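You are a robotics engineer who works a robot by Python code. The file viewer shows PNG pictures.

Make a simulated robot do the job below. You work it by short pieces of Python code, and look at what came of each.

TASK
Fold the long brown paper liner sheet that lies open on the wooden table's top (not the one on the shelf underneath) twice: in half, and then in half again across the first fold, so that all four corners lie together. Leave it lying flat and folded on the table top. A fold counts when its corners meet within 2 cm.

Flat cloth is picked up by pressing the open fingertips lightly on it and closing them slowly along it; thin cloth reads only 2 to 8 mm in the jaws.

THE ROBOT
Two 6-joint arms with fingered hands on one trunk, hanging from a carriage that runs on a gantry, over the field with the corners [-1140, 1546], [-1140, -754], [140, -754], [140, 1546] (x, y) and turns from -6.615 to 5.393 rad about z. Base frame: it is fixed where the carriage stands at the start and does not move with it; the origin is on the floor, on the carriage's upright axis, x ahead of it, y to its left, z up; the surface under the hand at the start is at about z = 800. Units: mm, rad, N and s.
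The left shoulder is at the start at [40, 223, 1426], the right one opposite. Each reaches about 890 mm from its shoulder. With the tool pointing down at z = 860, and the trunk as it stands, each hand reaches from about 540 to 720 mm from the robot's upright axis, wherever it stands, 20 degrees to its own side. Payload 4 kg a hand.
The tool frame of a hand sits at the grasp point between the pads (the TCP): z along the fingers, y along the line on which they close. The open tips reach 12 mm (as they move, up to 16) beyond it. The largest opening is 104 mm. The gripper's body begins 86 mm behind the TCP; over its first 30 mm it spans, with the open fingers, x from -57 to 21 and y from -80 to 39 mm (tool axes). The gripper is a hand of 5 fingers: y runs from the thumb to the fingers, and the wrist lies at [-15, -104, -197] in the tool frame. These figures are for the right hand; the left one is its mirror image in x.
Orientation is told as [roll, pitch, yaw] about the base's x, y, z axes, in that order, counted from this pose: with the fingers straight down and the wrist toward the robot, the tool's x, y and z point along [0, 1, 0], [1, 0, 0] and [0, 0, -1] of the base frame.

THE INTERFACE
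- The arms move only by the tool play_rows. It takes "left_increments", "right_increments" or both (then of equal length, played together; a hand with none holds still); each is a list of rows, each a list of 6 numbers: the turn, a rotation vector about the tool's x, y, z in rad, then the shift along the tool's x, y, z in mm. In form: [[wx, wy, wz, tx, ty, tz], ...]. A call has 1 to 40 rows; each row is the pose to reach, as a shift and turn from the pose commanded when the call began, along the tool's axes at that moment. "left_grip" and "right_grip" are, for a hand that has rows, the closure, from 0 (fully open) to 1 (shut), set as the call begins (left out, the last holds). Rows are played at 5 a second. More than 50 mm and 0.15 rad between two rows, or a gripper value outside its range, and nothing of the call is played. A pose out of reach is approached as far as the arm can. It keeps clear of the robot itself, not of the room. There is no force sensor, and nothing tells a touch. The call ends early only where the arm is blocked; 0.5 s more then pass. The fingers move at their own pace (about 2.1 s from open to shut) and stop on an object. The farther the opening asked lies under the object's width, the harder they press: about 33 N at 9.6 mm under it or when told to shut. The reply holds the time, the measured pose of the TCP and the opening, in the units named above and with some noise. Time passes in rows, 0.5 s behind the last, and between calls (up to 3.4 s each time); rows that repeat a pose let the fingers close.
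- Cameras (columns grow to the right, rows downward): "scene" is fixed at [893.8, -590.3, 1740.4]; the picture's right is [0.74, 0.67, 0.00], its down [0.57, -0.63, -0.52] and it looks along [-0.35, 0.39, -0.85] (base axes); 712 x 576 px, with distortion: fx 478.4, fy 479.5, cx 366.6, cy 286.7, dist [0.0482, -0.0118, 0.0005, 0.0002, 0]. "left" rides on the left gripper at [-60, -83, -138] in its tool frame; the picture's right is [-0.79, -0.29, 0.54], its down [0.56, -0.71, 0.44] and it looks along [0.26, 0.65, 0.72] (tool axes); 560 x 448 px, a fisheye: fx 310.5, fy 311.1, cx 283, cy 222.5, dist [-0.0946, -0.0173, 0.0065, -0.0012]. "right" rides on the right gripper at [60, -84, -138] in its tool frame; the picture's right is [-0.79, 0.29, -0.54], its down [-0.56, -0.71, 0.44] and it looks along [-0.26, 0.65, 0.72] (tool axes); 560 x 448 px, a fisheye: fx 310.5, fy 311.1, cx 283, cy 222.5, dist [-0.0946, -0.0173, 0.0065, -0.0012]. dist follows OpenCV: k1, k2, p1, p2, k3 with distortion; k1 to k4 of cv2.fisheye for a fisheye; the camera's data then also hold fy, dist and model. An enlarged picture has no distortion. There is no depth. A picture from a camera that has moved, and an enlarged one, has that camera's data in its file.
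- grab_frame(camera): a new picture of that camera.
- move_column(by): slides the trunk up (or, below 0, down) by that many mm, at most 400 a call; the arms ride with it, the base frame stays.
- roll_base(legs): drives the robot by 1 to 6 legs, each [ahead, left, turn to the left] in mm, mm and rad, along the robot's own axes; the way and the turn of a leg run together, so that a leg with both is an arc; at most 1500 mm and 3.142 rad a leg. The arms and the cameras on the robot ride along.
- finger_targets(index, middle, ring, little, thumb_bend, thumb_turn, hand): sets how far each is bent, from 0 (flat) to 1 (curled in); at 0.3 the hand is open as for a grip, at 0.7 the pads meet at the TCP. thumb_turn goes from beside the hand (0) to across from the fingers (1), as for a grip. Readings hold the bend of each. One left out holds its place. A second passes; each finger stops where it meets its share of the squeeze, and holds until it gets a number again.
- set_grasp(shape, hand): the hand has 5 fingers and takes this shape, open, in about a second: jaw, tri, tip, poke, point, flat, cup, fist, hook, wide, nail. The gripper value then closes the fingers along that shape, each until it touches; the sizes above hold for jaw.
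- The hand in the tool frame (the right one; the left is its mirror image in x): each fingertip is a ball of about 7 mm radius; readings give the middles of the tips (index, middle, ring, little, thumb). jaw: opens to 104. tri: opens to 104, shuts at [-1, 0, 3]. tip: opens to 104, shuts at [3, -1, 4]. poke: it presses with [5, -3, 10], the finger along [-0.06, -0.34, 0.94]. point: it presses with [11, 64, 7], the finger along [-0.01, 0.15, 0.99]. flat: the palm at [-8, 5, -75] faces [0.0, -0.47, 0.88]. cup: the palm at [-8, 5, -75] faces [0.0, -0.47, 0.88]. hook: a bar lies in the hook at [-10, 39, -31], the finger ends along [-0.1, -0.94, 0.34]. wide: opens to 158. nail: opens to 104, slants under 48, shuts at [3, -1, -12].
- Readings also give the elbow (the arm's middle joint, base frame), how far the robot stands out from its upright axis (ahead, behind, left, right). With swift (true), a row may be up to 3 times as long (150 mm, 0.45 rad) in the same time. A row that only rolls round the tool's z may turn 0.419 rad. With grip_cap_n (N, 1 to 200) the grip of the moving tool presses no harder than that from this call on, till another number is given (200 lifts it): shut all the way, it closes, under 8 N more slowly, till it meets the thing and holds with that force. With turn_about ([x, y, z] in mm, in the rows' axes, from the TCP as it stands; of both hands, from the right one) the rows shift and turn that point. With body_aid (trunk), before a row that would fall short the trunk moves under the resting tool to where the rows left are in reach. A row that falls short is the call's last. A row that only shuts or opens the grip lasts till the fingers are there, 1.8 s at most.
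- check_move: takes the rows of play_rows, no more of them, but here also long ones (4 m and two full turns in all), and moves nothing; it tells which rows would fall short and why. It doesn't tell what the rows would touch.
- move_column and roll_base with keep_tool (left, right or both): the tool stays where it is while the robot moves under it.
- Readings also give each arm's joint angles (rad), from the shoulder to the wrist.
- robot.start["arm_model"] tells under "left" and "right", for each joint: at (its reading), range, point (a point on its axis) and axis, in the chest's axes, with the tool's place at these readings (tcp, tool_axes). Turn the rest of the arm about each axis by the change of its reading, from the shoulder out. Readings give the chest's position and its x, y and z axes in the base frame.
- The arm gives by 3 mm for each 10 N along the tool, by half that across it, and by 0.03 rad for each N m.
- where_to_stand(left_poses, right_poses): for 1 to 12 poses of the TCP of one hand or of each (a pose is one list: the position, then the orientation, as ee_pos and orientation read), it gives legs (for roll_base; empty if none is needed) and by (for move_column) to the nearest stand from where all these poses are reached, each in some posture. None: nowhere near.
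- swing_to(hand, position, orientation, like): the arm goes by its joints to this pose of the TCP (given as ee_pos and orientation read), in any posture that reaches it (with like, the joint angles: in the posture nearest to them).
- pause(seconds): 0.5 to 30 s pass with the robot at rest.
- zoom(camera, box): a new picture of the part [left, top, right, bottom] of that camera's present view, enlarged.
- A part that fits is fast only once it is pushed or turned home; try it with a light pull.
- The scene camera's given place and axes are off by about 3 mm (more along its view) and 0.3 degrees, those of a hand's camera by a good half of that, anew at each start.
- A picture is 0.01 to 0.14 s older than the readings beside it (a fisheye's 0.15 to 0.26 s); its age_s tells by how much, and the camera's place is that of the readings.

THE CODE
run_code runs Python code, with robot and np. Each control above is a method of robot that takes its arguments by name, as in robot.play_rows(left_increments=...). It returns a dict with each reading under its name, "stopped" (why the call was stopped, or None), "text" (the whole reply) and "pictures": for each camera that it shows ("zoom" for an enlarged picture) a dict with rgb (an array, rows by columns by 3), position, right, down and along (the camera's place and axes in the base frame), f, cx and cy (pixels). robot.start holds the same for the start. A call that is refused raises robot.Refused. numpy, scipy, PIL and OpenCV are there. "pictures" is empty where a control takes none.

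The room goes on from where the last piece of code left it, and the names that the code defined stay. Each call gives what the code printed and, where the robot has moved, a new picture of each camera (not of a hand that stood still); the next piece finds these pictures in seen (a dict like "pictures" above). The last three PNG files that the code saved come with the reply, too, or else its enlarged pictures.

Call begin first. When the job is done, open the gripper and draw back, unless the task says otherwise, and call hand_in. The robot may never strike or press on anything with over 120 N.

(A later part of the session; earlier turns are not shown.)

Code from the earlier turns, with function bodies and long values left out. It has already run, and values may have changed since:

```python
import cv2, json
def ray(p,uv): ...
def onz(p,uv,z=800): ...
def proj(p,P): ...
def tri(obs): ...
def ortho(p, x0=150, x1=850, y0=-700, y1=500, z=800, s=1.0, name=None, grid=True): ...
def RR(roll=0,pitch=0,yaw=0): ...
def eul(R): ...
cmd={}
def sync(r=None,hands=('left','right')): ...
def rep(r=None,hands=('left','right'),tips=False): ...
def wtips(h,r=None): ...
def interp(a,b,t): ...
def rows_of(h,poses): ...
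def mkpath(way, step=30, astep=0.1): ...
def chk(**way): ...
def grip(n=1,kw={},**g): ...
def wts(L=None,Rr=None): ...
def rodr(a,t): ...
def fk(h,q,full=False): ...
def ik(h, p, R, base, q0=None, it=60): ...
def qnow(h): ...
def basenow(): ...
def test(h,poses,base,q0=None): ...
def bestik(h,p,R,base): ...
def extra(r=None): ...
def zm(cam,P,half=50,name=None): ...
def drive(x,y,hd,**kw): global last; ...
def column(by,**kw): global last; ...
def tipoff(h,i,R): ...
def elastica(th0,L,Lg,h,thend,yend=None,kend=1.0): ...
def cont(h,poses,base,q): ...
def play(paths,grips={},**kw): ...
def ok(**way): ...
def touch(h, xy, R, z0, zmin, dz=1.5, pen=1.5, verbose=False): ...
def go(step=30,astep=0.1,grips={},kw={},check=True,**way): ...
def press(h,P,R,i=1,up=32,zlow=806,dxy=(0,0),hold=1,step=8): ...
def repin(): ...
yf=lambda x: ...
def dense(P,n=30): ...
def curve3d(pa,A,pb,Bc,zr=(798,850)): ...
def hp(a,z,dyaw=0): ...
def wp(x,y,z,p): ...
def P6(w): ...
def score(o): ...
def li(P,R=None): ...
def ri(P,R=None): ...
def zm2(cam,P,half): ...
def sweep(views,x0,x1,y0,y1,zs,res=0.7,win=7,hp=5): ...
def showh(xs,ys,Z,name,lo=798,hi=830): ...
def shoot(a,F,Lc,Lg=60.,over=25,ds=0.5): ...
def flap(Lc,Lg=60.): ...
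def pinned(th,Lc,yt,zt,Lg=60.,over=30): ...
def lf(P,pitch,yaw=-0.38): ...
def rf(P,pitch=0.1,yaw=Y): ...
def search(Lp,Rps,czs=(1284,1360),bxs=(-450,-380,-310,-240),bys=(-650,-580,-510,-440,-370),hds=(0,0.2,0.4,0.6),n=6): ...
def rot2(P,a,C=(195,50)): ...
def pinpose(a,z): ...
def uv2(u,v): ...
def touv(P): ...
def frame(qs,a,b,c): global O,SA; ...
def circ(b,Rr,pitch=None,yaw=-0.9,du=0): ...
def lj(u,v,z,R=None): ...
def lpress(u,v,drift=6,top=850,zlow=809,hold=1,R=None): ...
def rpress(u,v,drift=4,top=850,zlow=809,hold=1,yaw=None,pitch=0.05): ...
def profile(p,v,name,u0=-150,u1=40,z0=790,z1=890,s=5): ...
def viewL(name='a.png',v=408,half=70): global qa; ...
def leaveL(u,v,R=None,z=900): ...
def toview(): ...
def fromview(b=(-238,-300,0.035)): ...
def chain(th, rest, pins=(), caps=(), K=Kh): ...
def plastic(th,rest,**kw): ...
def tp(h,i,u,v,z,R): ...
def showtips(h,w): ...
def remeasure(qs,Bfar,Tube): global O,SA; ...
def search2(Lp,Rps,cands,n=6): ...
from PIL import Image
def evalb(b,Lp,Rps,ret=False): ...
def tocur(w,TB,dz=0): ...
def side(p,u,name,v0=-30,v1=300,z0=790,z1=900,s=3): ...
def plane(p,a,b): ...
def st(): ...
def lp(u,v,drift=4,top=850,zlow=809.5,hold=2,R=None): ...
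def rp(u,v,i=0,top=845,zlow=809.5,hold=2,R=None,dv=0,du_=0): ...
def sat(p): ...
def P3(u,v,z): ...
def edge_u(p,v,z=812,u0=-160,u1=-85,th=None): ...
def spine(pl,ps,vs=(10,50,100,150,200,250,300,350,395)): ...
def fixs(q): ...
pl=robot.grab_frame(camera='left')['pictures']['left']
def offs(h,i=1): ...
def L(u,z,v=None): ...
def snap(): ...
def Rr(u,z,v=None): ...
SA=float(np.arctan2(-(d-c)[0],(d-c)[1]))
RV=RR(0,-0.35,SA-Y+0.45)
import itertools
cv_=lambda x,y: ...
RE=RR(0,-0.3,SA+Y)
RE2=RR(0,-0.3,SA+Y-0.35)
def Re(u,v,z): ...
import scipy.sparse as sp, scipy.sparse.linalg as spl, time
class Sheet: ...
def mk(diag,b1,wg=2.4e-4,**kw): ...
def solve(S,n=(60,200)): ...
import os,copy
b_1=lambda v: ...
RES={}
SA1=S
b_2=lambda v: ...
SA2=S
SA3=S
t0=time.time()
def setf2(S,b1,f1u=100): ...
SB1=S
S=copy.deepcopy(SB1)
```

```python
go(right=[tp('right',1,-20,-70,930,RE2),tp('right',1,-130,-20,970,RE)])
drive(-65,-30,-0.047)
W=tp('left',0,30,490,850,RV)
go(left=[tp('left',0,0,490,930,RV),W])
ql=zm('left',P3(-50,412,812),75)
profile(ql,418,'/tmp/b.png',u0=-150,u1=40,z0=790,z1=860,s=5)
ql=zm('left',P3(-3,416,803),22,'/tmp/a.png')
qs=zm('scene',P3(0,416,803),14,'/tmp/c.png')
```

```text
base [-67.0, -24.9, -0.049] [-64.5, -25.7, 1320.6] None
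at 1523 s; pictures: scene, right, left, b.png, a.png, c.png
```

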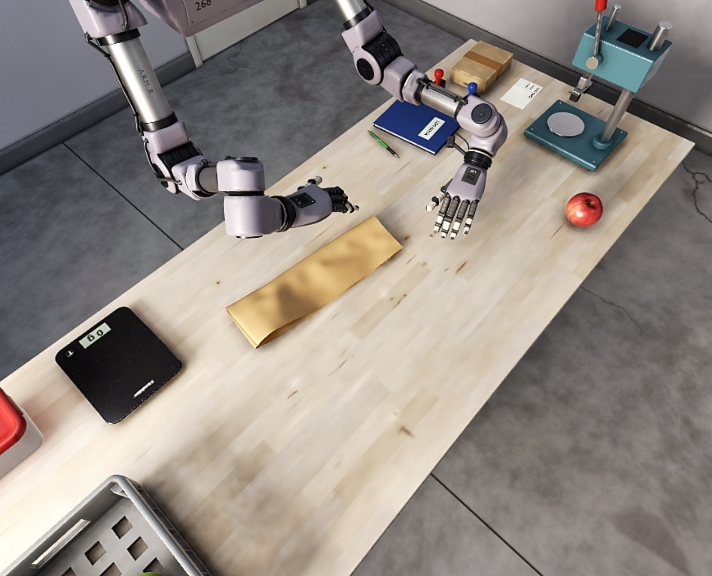

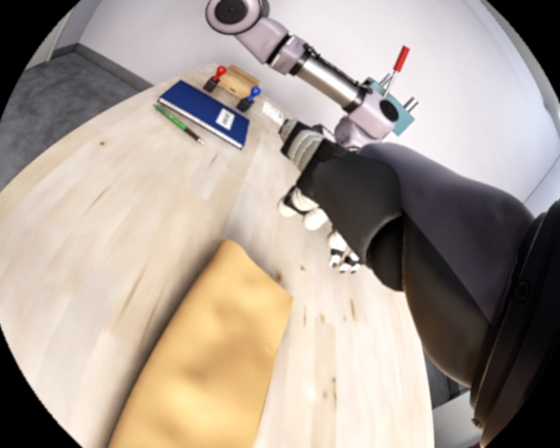

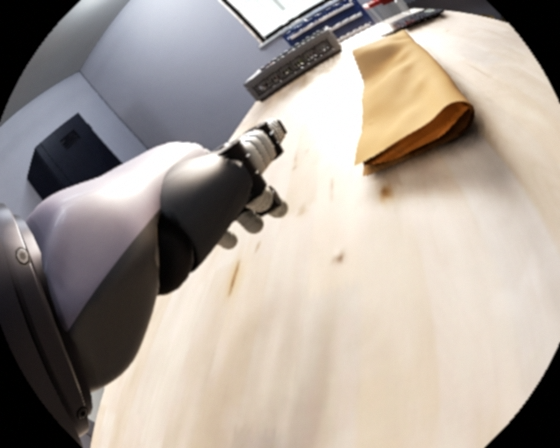

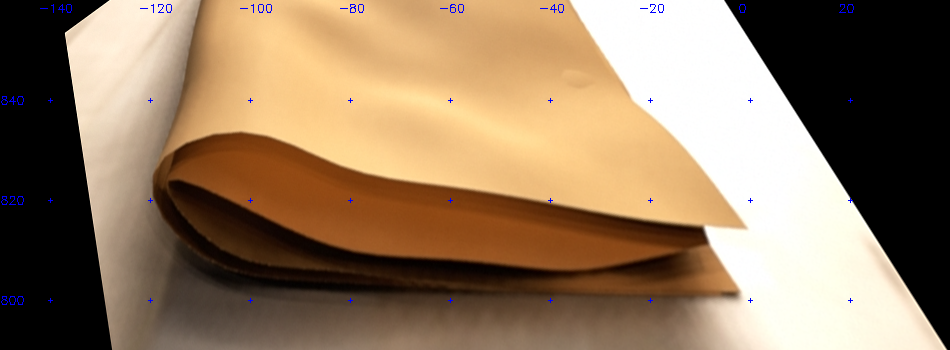

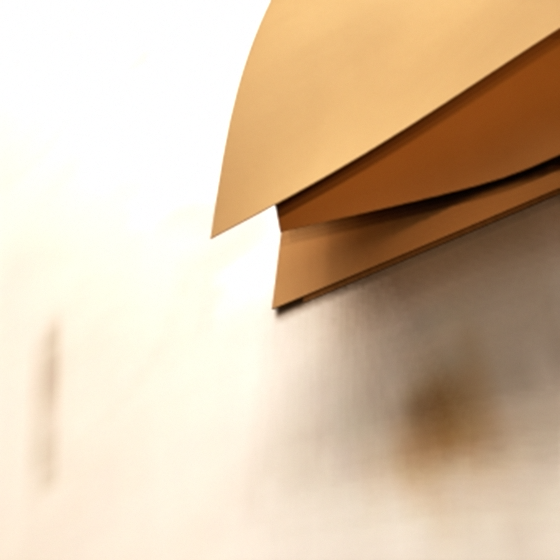

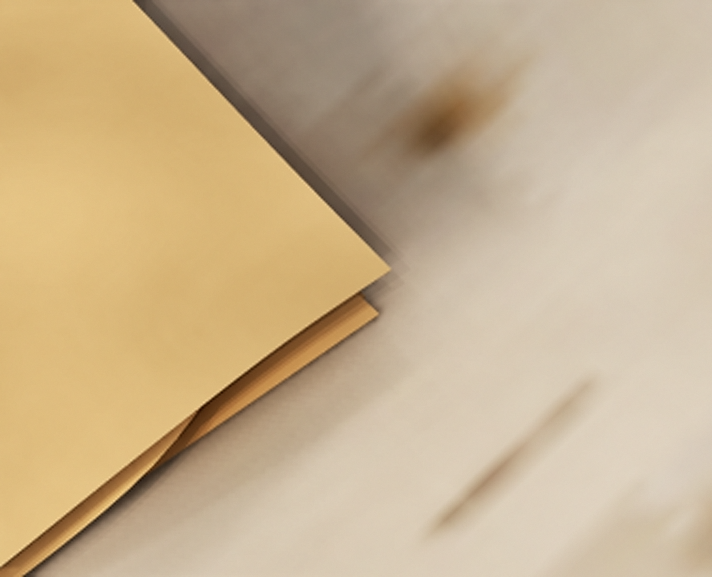

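```python
kl=onz(ql,(440,413))[0]; ks=onz(qs,(438,127))[0]; print(kl-ks)
qs2=dict(qs); qs2['position']=np.array(qs['position'])+(kl-ks)
C={}
for n,a,b in (('Bnear',(211,238),(391,269)),('Tfar',(273,308),(379,314))):
    X,e=tri([(ql,a),(qs2,b)]); C[n]=X; print(n,touv(X).round(1),X[2].round(1),np.round(e,1))
C['Bfar']=onz(ql,(303,301),800.3)[0]; print('Bfar',touv(C['Bfar']))
for z in (803,806,809): print('Tnear if z',z,touv(onz(ql,(282,231),z)))
C['Tnear']=onz(ql,(282,231),807)[0]
for a,b in itertools.combinations(C,2): print(a,b,np.linalg.norm(C[a]-C[b]).round(1))
go(left=[tp('left',0,0,490,930,RV),tp('left',1,-190,420,900,RR(0,-0.35,SA-0.3))])
pl=zm('left',P3(-115,250,815),130,'/tmp/a.png')
qs=zm('scene',P3(-60,205,820),105,'/tmp/c.png')
```

```text
[-4.1  2.8  0. ]
Bnear [ -0.3 417.4] 813.8 [0.1 0.1]
Tfar [ -1.6 417.1] 801.1 [0. 0.]
Bfar [ -5.3 416.9]
Tnear if z 803 [[ -2.6 403.8]]
Tnear if z 806 [[ -4.7 409.1]]
Tnear if z 809 [[ -6.8 414.3]]
Bnear Tfar 12.8
Bnear Bfar 14.4
Bnear Tnear 10.7
Tfar Bfar 3.7
Tfar Tnear 9.4
Bfar Tnear 9.1
left hand would fall short: row 2 (row 2: the arm would meet the robot's body; short by 113.0 mm and 0.349 rad; another posture of the arm reaches the last pose; with body_aid the robot looks for a pl
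Traceback (most recent call last):
  File "code297", line 10, in <module>
    go(left=[tp('left',0,0,490,930,RV),tp('left',1,-190,420,900,RR(0,-0.35,SA-0.3))])
    ~~^^^^^^^^^^^^^^^^^^^^^^^^^^^^^^^^^^^^^^^^^^^^^^^^^^^^^^^^^^^^^^^^^^^^^^^^^^^^^^^
  File "code36", line 6, in go
    if 'every row' not in t: print(t); raise RuntimeError('not in reach')
                                       ^^^^^^^^^^^^^^^^^^^^^^^^^^^^^^^^^^
RuntimeError: not in reach
at 1523 s; pictures: scene
```

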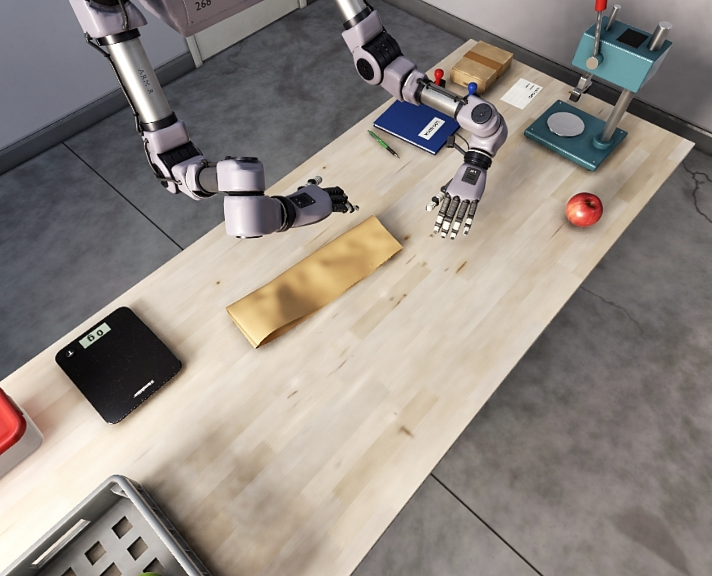

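```python
go(right=[tp('right',1,-260,130,980,RE)])
for u,v,yw in ((-140,470,-0.75),(-130,490,-0.75),(-120,500,-0.9)):
    Wv=tp('left',1,u,v,880,RR(0,-0.35,SA+yw)); tx=ok(left=[tp('left',0,0,490,930,RV),Wv]); print(tx[:60])
    if 'every' in tx: break
go(left=[tp('left',0,0,490,930,RV),Wv])
pl=zm('left',P3(-115,250,815),120,'/tmp/a.png'); print(touv(pl['position']),pl['position'][2])
side(pl,-112,'/tmp/b.png',v0=-20,v1=440,z0=785,z1=860,s=2.5)
qs=zm('scene',P3(-60,205,820),105,'/tmp/c.png')
qs2=fixs(qs); print([(v,edge_u(qs2,v,z=820,u1=-80)) for v in (10,50,75,100,125,150,200,250,300,350,395)])
```

```text
right hand would fall short: row 1 (row 1: the arm can't take that pose from this posture; short by 27.0 mm and 0.017 rad; the last pose is in reach with the trunk moved by 50.0 mm; with body_aid the 
Traceback (most recent call last):
  File "code298", line 1, in <module>
    go(right=[tp('right',1,-260,130,980,RE)])
    ~~^^^^^^^^^^^^^^^^^^^^^^^^^^^^^^^^^^^^^^^
  File "code36", line 6, in go
    if 'every row' not in t: print(t); raise RuntimeError('not in reach')
                                       ^^^^^^^^^^^^^^^^^^^^^^^^^^^^^^^^^^
RuntimeError: not in reach
at 1523 s; pictures: scene
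```

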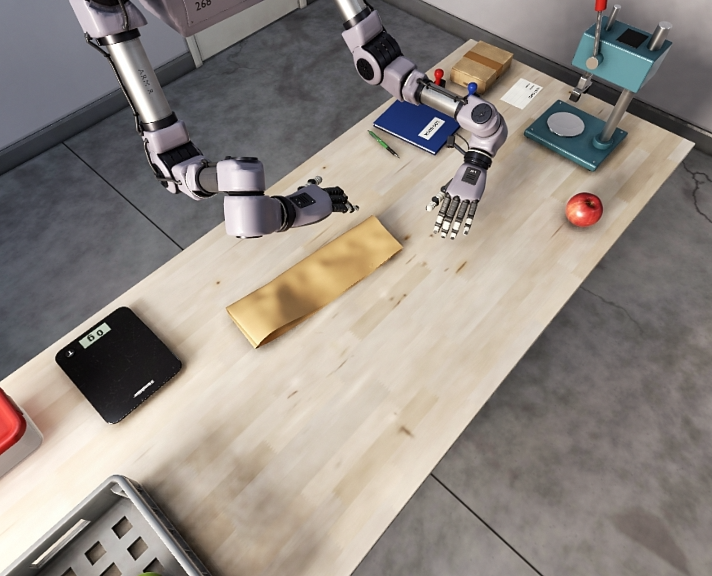

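```python
for u,v,yw in ((-140,470,-0.75),(-130,490,-0.75),(-120,500,-0.9)):
    Wv=tp('left',1,u,v,880,RR(0,-0.35,SA+yw)); tx=ok(left=[tp('left',0,0,490,930,RV),Wv]); print(tx[:60])
    if 'every' in tx: break
go(left=[tp('left',0,0,490,930,RV),Wv])
pl=zm('left',P3(-115,250,815),120,'/tmp/a.png'); print(touv(pl['position']),pl['position'][2])
side(pl,-112,'/tmp/b.png',v0=-20,v1=440,z0=785,z1=860,s=2.5)
qs=zm('scene',P3(-60,205,820),105,'/tmp/c.png')
qs2=fixs(qs); print([(v,edge_u(qs2,v,z=820,u1=-80)) for v in (10,50,75,100,125,150,200,250,300,350,395)])
```

```text
every row is in reach
[-322.   543.5] 963.8
[(10, np.float64(-116.75)), (50, np.float64(-115.25)), (75, np.float64(-114.75)), (100, np.float64(-113.5)), (125, np.float64(-114.75)), (150, np.float64(-116.5)), (200, np.float64(-119.25)), (250, np.float64(-121.5)), (300, np.float64(-121.5)), (350, np.float64(-122.25)), (395, np.float64(-123.25))]
at 1526 s; pictures: scene, left, a.png, b.png, c.png
```

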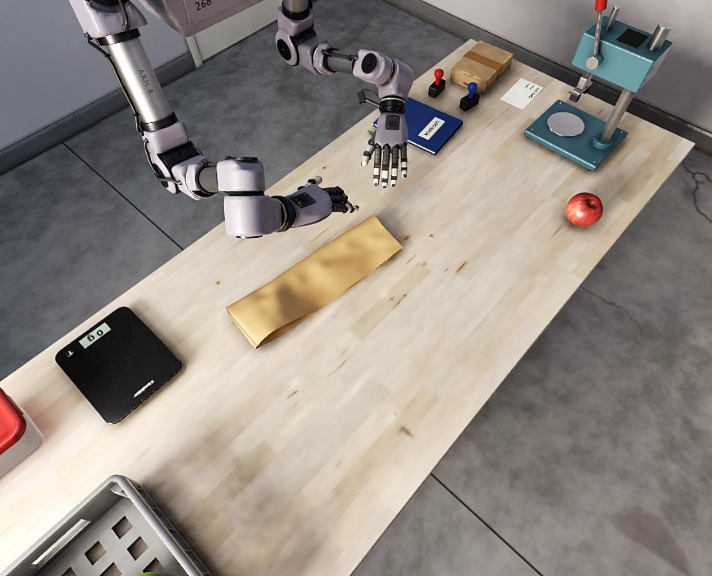

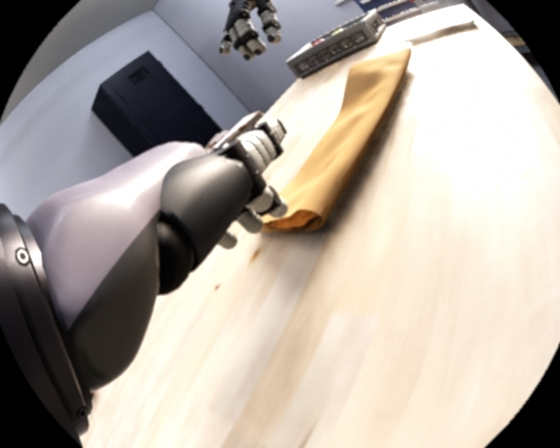

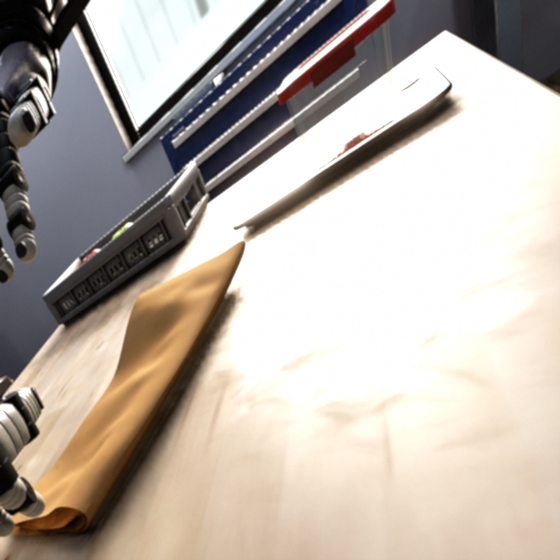

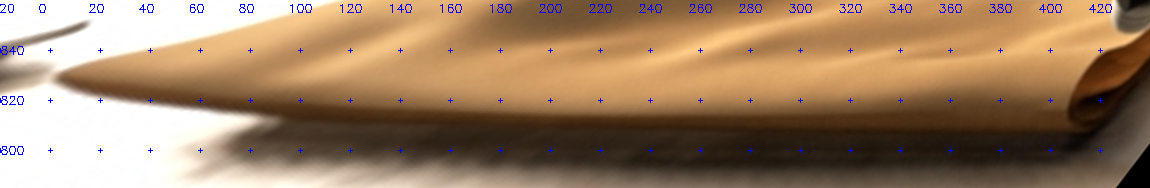

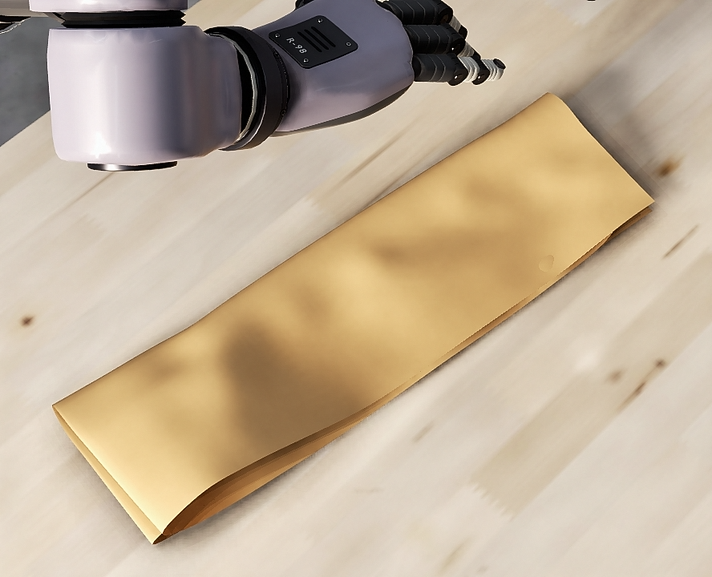

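```python
t0=time.time()
MOD={}
for dg,ks_ in ((1,4.0),(0,0.05),(1,0.05)):
    S=mk(dg,b_2,f1=118,f2=118); S.ks=ks_; S.X=SA2.X.copy()
    print(dg,ks_,S.relax(170,2e-4,0.5),time.time()-t0); S.info(); MOD[(dg,ks_)]=S
```

```text
1 4.0 4.247575020301263e-05 15.195574760437012
max 41.2 Bup edge [31. 38. 41. 41. 40. 39. 38. 36. 35. 34. 33. 31.] Tup [31. 21. 17. 15. 15. 16. 18. 19. 20. 20.] Tlow [ 4. 13. 16. 15. 14. 13. 11. 10.]
  corners [[8.0, -2.0, 4.0], [16.0, -2.0, 13.0], [10.0, -0.0, 22.0]] apex z [21. 20. 20. 20. 20. 20. 20. 19. 19. 18. 18.]
0 0.05 1.5748370796197084e-05 27.595050811767578
max 37.3 Bup edge [33. 37. 37. 36. 34. 32. 30. 29. 27. 26. 25. 24.] Tup [33. 22. 16. 13. 12. 12. 12. 12. 13. 13.] Tlow [12. 15. 14. 12.  9.  7.  4.  3.]
  corners [[8.0, -1.0, 1.0], [18.0, -2.0, 14.0], [10.0, -0.0, 17.0]] apex z [18. 20. 20. 19. 18. 19. 19. 18. 18. 18. 18.]
1 0.05 2.141799630748109e-05 41.02330303192139
max 38.3 Bup edge [26. 35. 38. 38. 37. 35. 33. 32. 30. 30. 29. 28.] Tup [26. 19. 17. 16. 16. 17. 17. 17. 17. 17.] Tlow [ 3. 13. 16. 15. 14. 12. 10.  8.]
  corners [[8.0, -1.0, 2.0], [17.0, -2.0, 8.0], [11.0, -1.0, 21.0]] apex z [22. 19. 18. 18. 19. 19. 19. 19. 18. 18. 18.]
at 1526 s; pictures: none, as the robot has not moved
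```

```python
t0=time.time()
base=copy.deepcopy(SB1); base.ks=0.2
base.th0[(base.rowj==7)&(~base.hT)&(base.hv>110)]=base.s2[False]*np.radians(18)
print(base.relax(120,2e-4,0.5)); base.info()
for name,rows_ in (('T1',(21,)),('T1+B1',(19,21))):
    S=copy.deepcopy(base)
    for r_ in rows_: S.th0[(S.rowi==r_)&S.hU&(S.hu>-65)]=S.s1*np.radians(40)
    print(name,S.relax(110,2e-4,0.5),time.time()-t0); S.info()
S=copy.deepcopy(base); S.th0[(S.rowi==20)&S.hU]=S.s1*np.radians(120); print('f1 120',S.relax(110,2e-4,0.5),time.time()-t0); S.info()
```

```text
0.04565565303952634
max 32.8 Bup edge [28. 33. 32. 28. 23. 19. 15. 12.  9.  7.  6.  5.] Tup [28. 15.  9.  7.  5.  4.  3.  3.  2.  2.] Tlow [ 7. 11.  9.  6.  5.  4.  3.  2.]
  corners [[8.0, -1.0, 1.0], [17.0, -1.0, 1.0], [9.0, 1.0, 4.0]] apex z [23. 23. 22. 20. 19. 18. 18. 18. 18. 18. 18.]
T1 0.18656974710024538 16.595322847366333
max 31.5 Bup edge [27. 31. 30. 26. 21. 17. 13. 10.  7.  6.  5.  4.] Tup [27. 12. 12. 11.  9.  8.  7.  6.  5.  4.] Tlow [ 6. 11. 11. 10.  8.  7.  5.  4.]
  corners [[8.0, -2.0, 1.0], [17.0, -2.0, 1.0], [9.0, 1.0, 4.0]] apex z [23. 23. 22. 20. 19. 18. 18. 18. 18. 18. 18.]
T1+B1 1.978763191131631e-11 24.24351716041565
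max 35.1 Bup edge [26. 35. 30. 25. 20. 16. 13. 10.  8.  6.  5.  4.] Tup [26. 12. 11. 10.  9.  7.  6.  5.  4.  3.] Tlow [ 7. 11. 10.  9.  8.  6.  5.  4.]
  corners [[8.0, -1.0, 1.0], [17.0, -1.0, 1.0], [9.0, 1.0, 4.0]] apex z [23. 23. 22. 20. 19. 19. 18. 19. 18. 18. 18.]
f1 120 0.06490626058003592 32.37352728843689
max 28.2 Bup edge [25. 28. 26. 22. 18. 14. 11.  9.  7.  5.  4.  4.] Tup [25. 15. 10.  7.  6.  5.  4.  3.  2.  2.] Tlow [ 8. 12. 10.  7.  6.  4.  3.  3.]
  corners [[8.0, -1.0, 1.0], [17.0, -1.0, 1.0], [9.0, 1.0, 4.0]] apex z [23. 23. 21. 20. 19. 19. 19. 19. 19. 19. 18.]
at 1526 s; pictures: none, as the robot has not moved
```

```python
t0=time.time()
def inf2(S):
    X=S.X.reshape(41,13,3); d=X[20,12]-X[20,0]; print('   max %.1f'%X[...,2].max(),'Bup',X[20:13:-1,12,2].round(0),'noses',d.round(1),np.linalg.norm(d).round(1),'edge z',X[20,6:,2].round(0),'corners',[ (X[i,j]-X[0,0]).round(0).tolist() for i,j in ((40,0),(40,12),(0,12))])
b2=copy.deepcopy(base); b2.pins[b2.idx(40,2)]=(-41.2+3,None,None)
b2.th0[(b2.rowi==20)&b2.hU]=b2.s1*np.radians(105)
for r_,a_ in ((21,20),(19,8),(18,10),(17,6)): b2.th0[(b2.rowi==r_)&b2.hU]=b2.s1*np.radians(a_)
b2.relax(110,2e-4,0.5); inf2(b2)
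for name,row,vmax,val in (('t1 v<45',7,45,40),('t1 v<130',7,130,40),('b1 v<100',5,100,80)):
    S=copy.deepcopy(b2)
    for T in (False,True): S.th0[(S.rowj==row)&(S.hT==T)&(S.hv<vmax)]=S.s2[T]*np.radians(val)
    print(name,S.relax(110,2e-4,0.5),time.time()-t0); inf2(S)
```

```text
max 32.1 Bup [25. 31. 32. 28. 22. 17. 13.] noses [10.8  3.3 17.4] 20.7 edge z [23. 23. 23. 24. 24. 24. 25.] corners [[3.0, -0.0, 1.0], [12.0, 0.0, 1.0], [10.0, 0.0, 3.0]]
t1 v<45 0.10136985873839066 17.089927196502686
   max 32.0 Bup [24. 31. 31. 28. 22. 17. 13.] noses [ 9.4  2.8 17.1] 19.7 edge z [22. 26. 24. 24. 24. 24. 24.] corners [[3.0, -0.0, 1.0], [12.0, -0.0, 1.0], [10.0, 0.0, 3.0]]
t1 v<130 0.040245039987816464 25.27662205696106
   max 30.2 Bup [23. 29. 30. 26. 20. 15. 12.] noses [ 7.   1.8 16.5] 18.0 edge z [21. 26. 23. 23. 23. 23. 23.] corners [[3.0, -0.0, 1.0], [12.0, -1.0, 1.0], [10.0, -1.0, 3.0]]
b1 v<100 0.10321454040050429 33.92249774932861
   max 30.4 Bup [23. 30. 30. 26. 20. 15. 11.] noses [14.3  4.6 15.7] 21.7 edge z [21. 21. 21. 22. 22. 23. 23.] corners [[3.0, -0.0, 1.0], [11.0, 1.0, 1.0], [9.0, 1.0, 3.0]]
at 1526 s; pictures: none, as the robot has not moved
```

```python
go(left=[(cmd['left'][0]+np.array([0,0,90.]),cmd['left'][1])])
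column(120)
drive(-380,-40,0.0)
last=robot.set_grasp(shape='jaw',hand='left'); last=robot.set_grasp(shape='jaw',hand='right'); sync()
last=robot.play_rows(left_increments=[[0,0,0,0,0,0]]*3,right_increments=[[0,0,0,0,0,0]]*3,left_grip=0.0,right_grip=0.0); sync(); rep()
q0=zm('scene',P3(-60,205,820),105)
last=robot.pause(seconds=15)
q1=zm('scene',P3(-60,205,820),105,'/tmp/c.png')
d=np.abs(cv2.GaussianBlur(q0['rgb'].astype(np.float32),(0,0),1.5)-cv2.GaussianBlur(q1['rgb'].astype(np.float32),(0,0),1.5)).max(2); print('change over 15 s: max',d.max(),'px>15:',(d>15).sum())
now=robot.grab_frame(camera='scene')['pictures']['scene']['rgb']
Image.fromarray(np.hstack([robot.start['pictures']['scene']['rgb'],now])).save('/tmp/b.png')
qc=zm('scene',P3(0,416,803),14,'/tmp/a.png')
```

```text
chest [-65.1, -26.3, 1439.5] None
base [-375.5, -45.3, 0.007] [-377.7, -42.9, 1440.4] None
left [   4.4   94.4 1071.2] d [0. 0. 0.] ori [-0.003, -0.351, -0.863] w 98.3 bend [0.31, 0.3, 0.3, 0.3, 0.33, 0.97]
right [  76.8 -167.7 1074.2] d [0. 0. 0.] ori [-0.001, -0.3, 1.573] w 99.9 bend [0.3, 0.3, 0.3, 0.3, 0.11, 0.98]
change over 15 s: max 1.6664886 px>15: 0
at 1550 s; pictures: scene, right, left, c.png, b.png, a.png
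```

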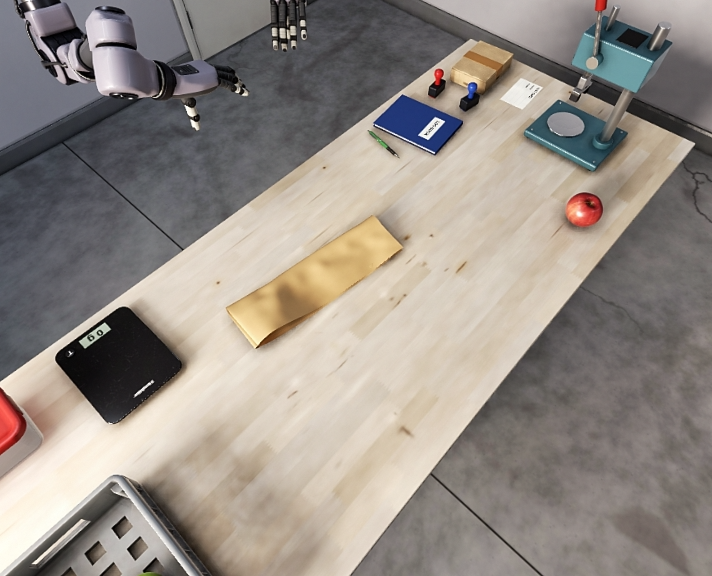

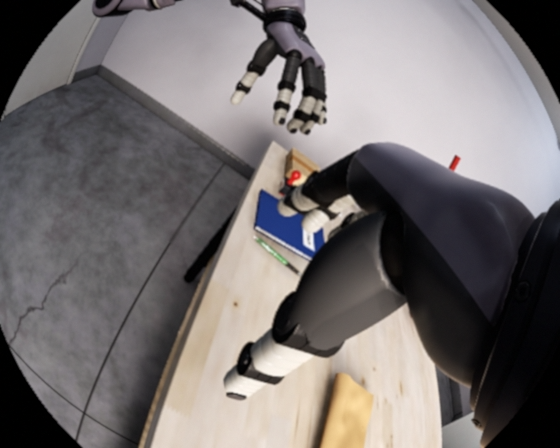

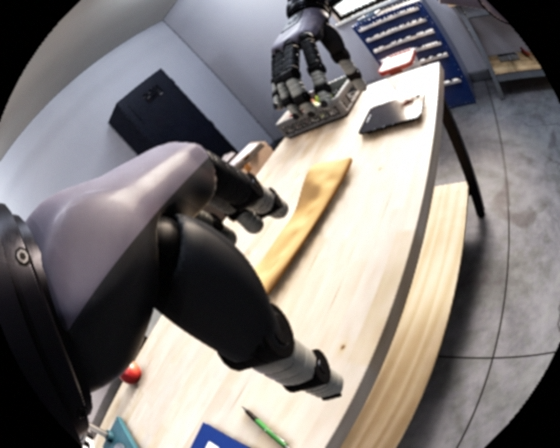

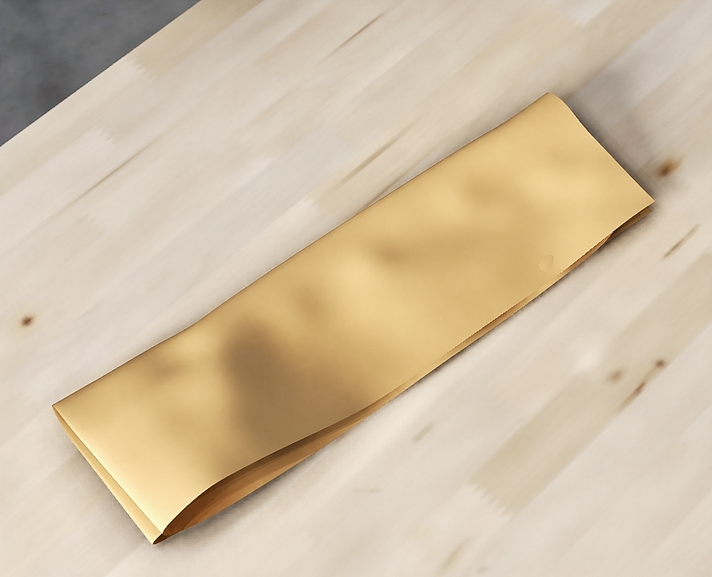

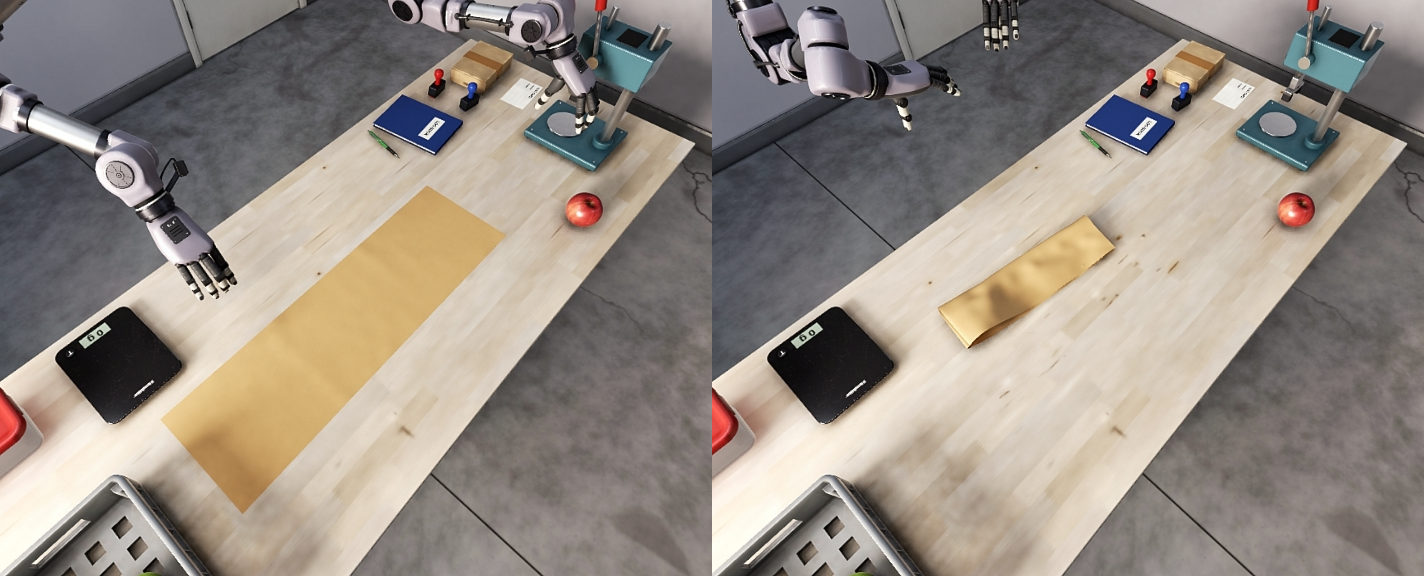

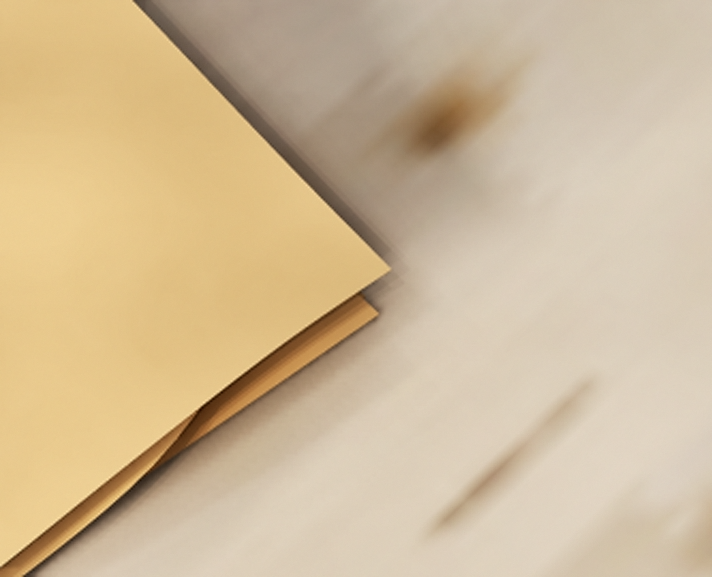

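Request:
hand_in()

```text
Handed in.
```

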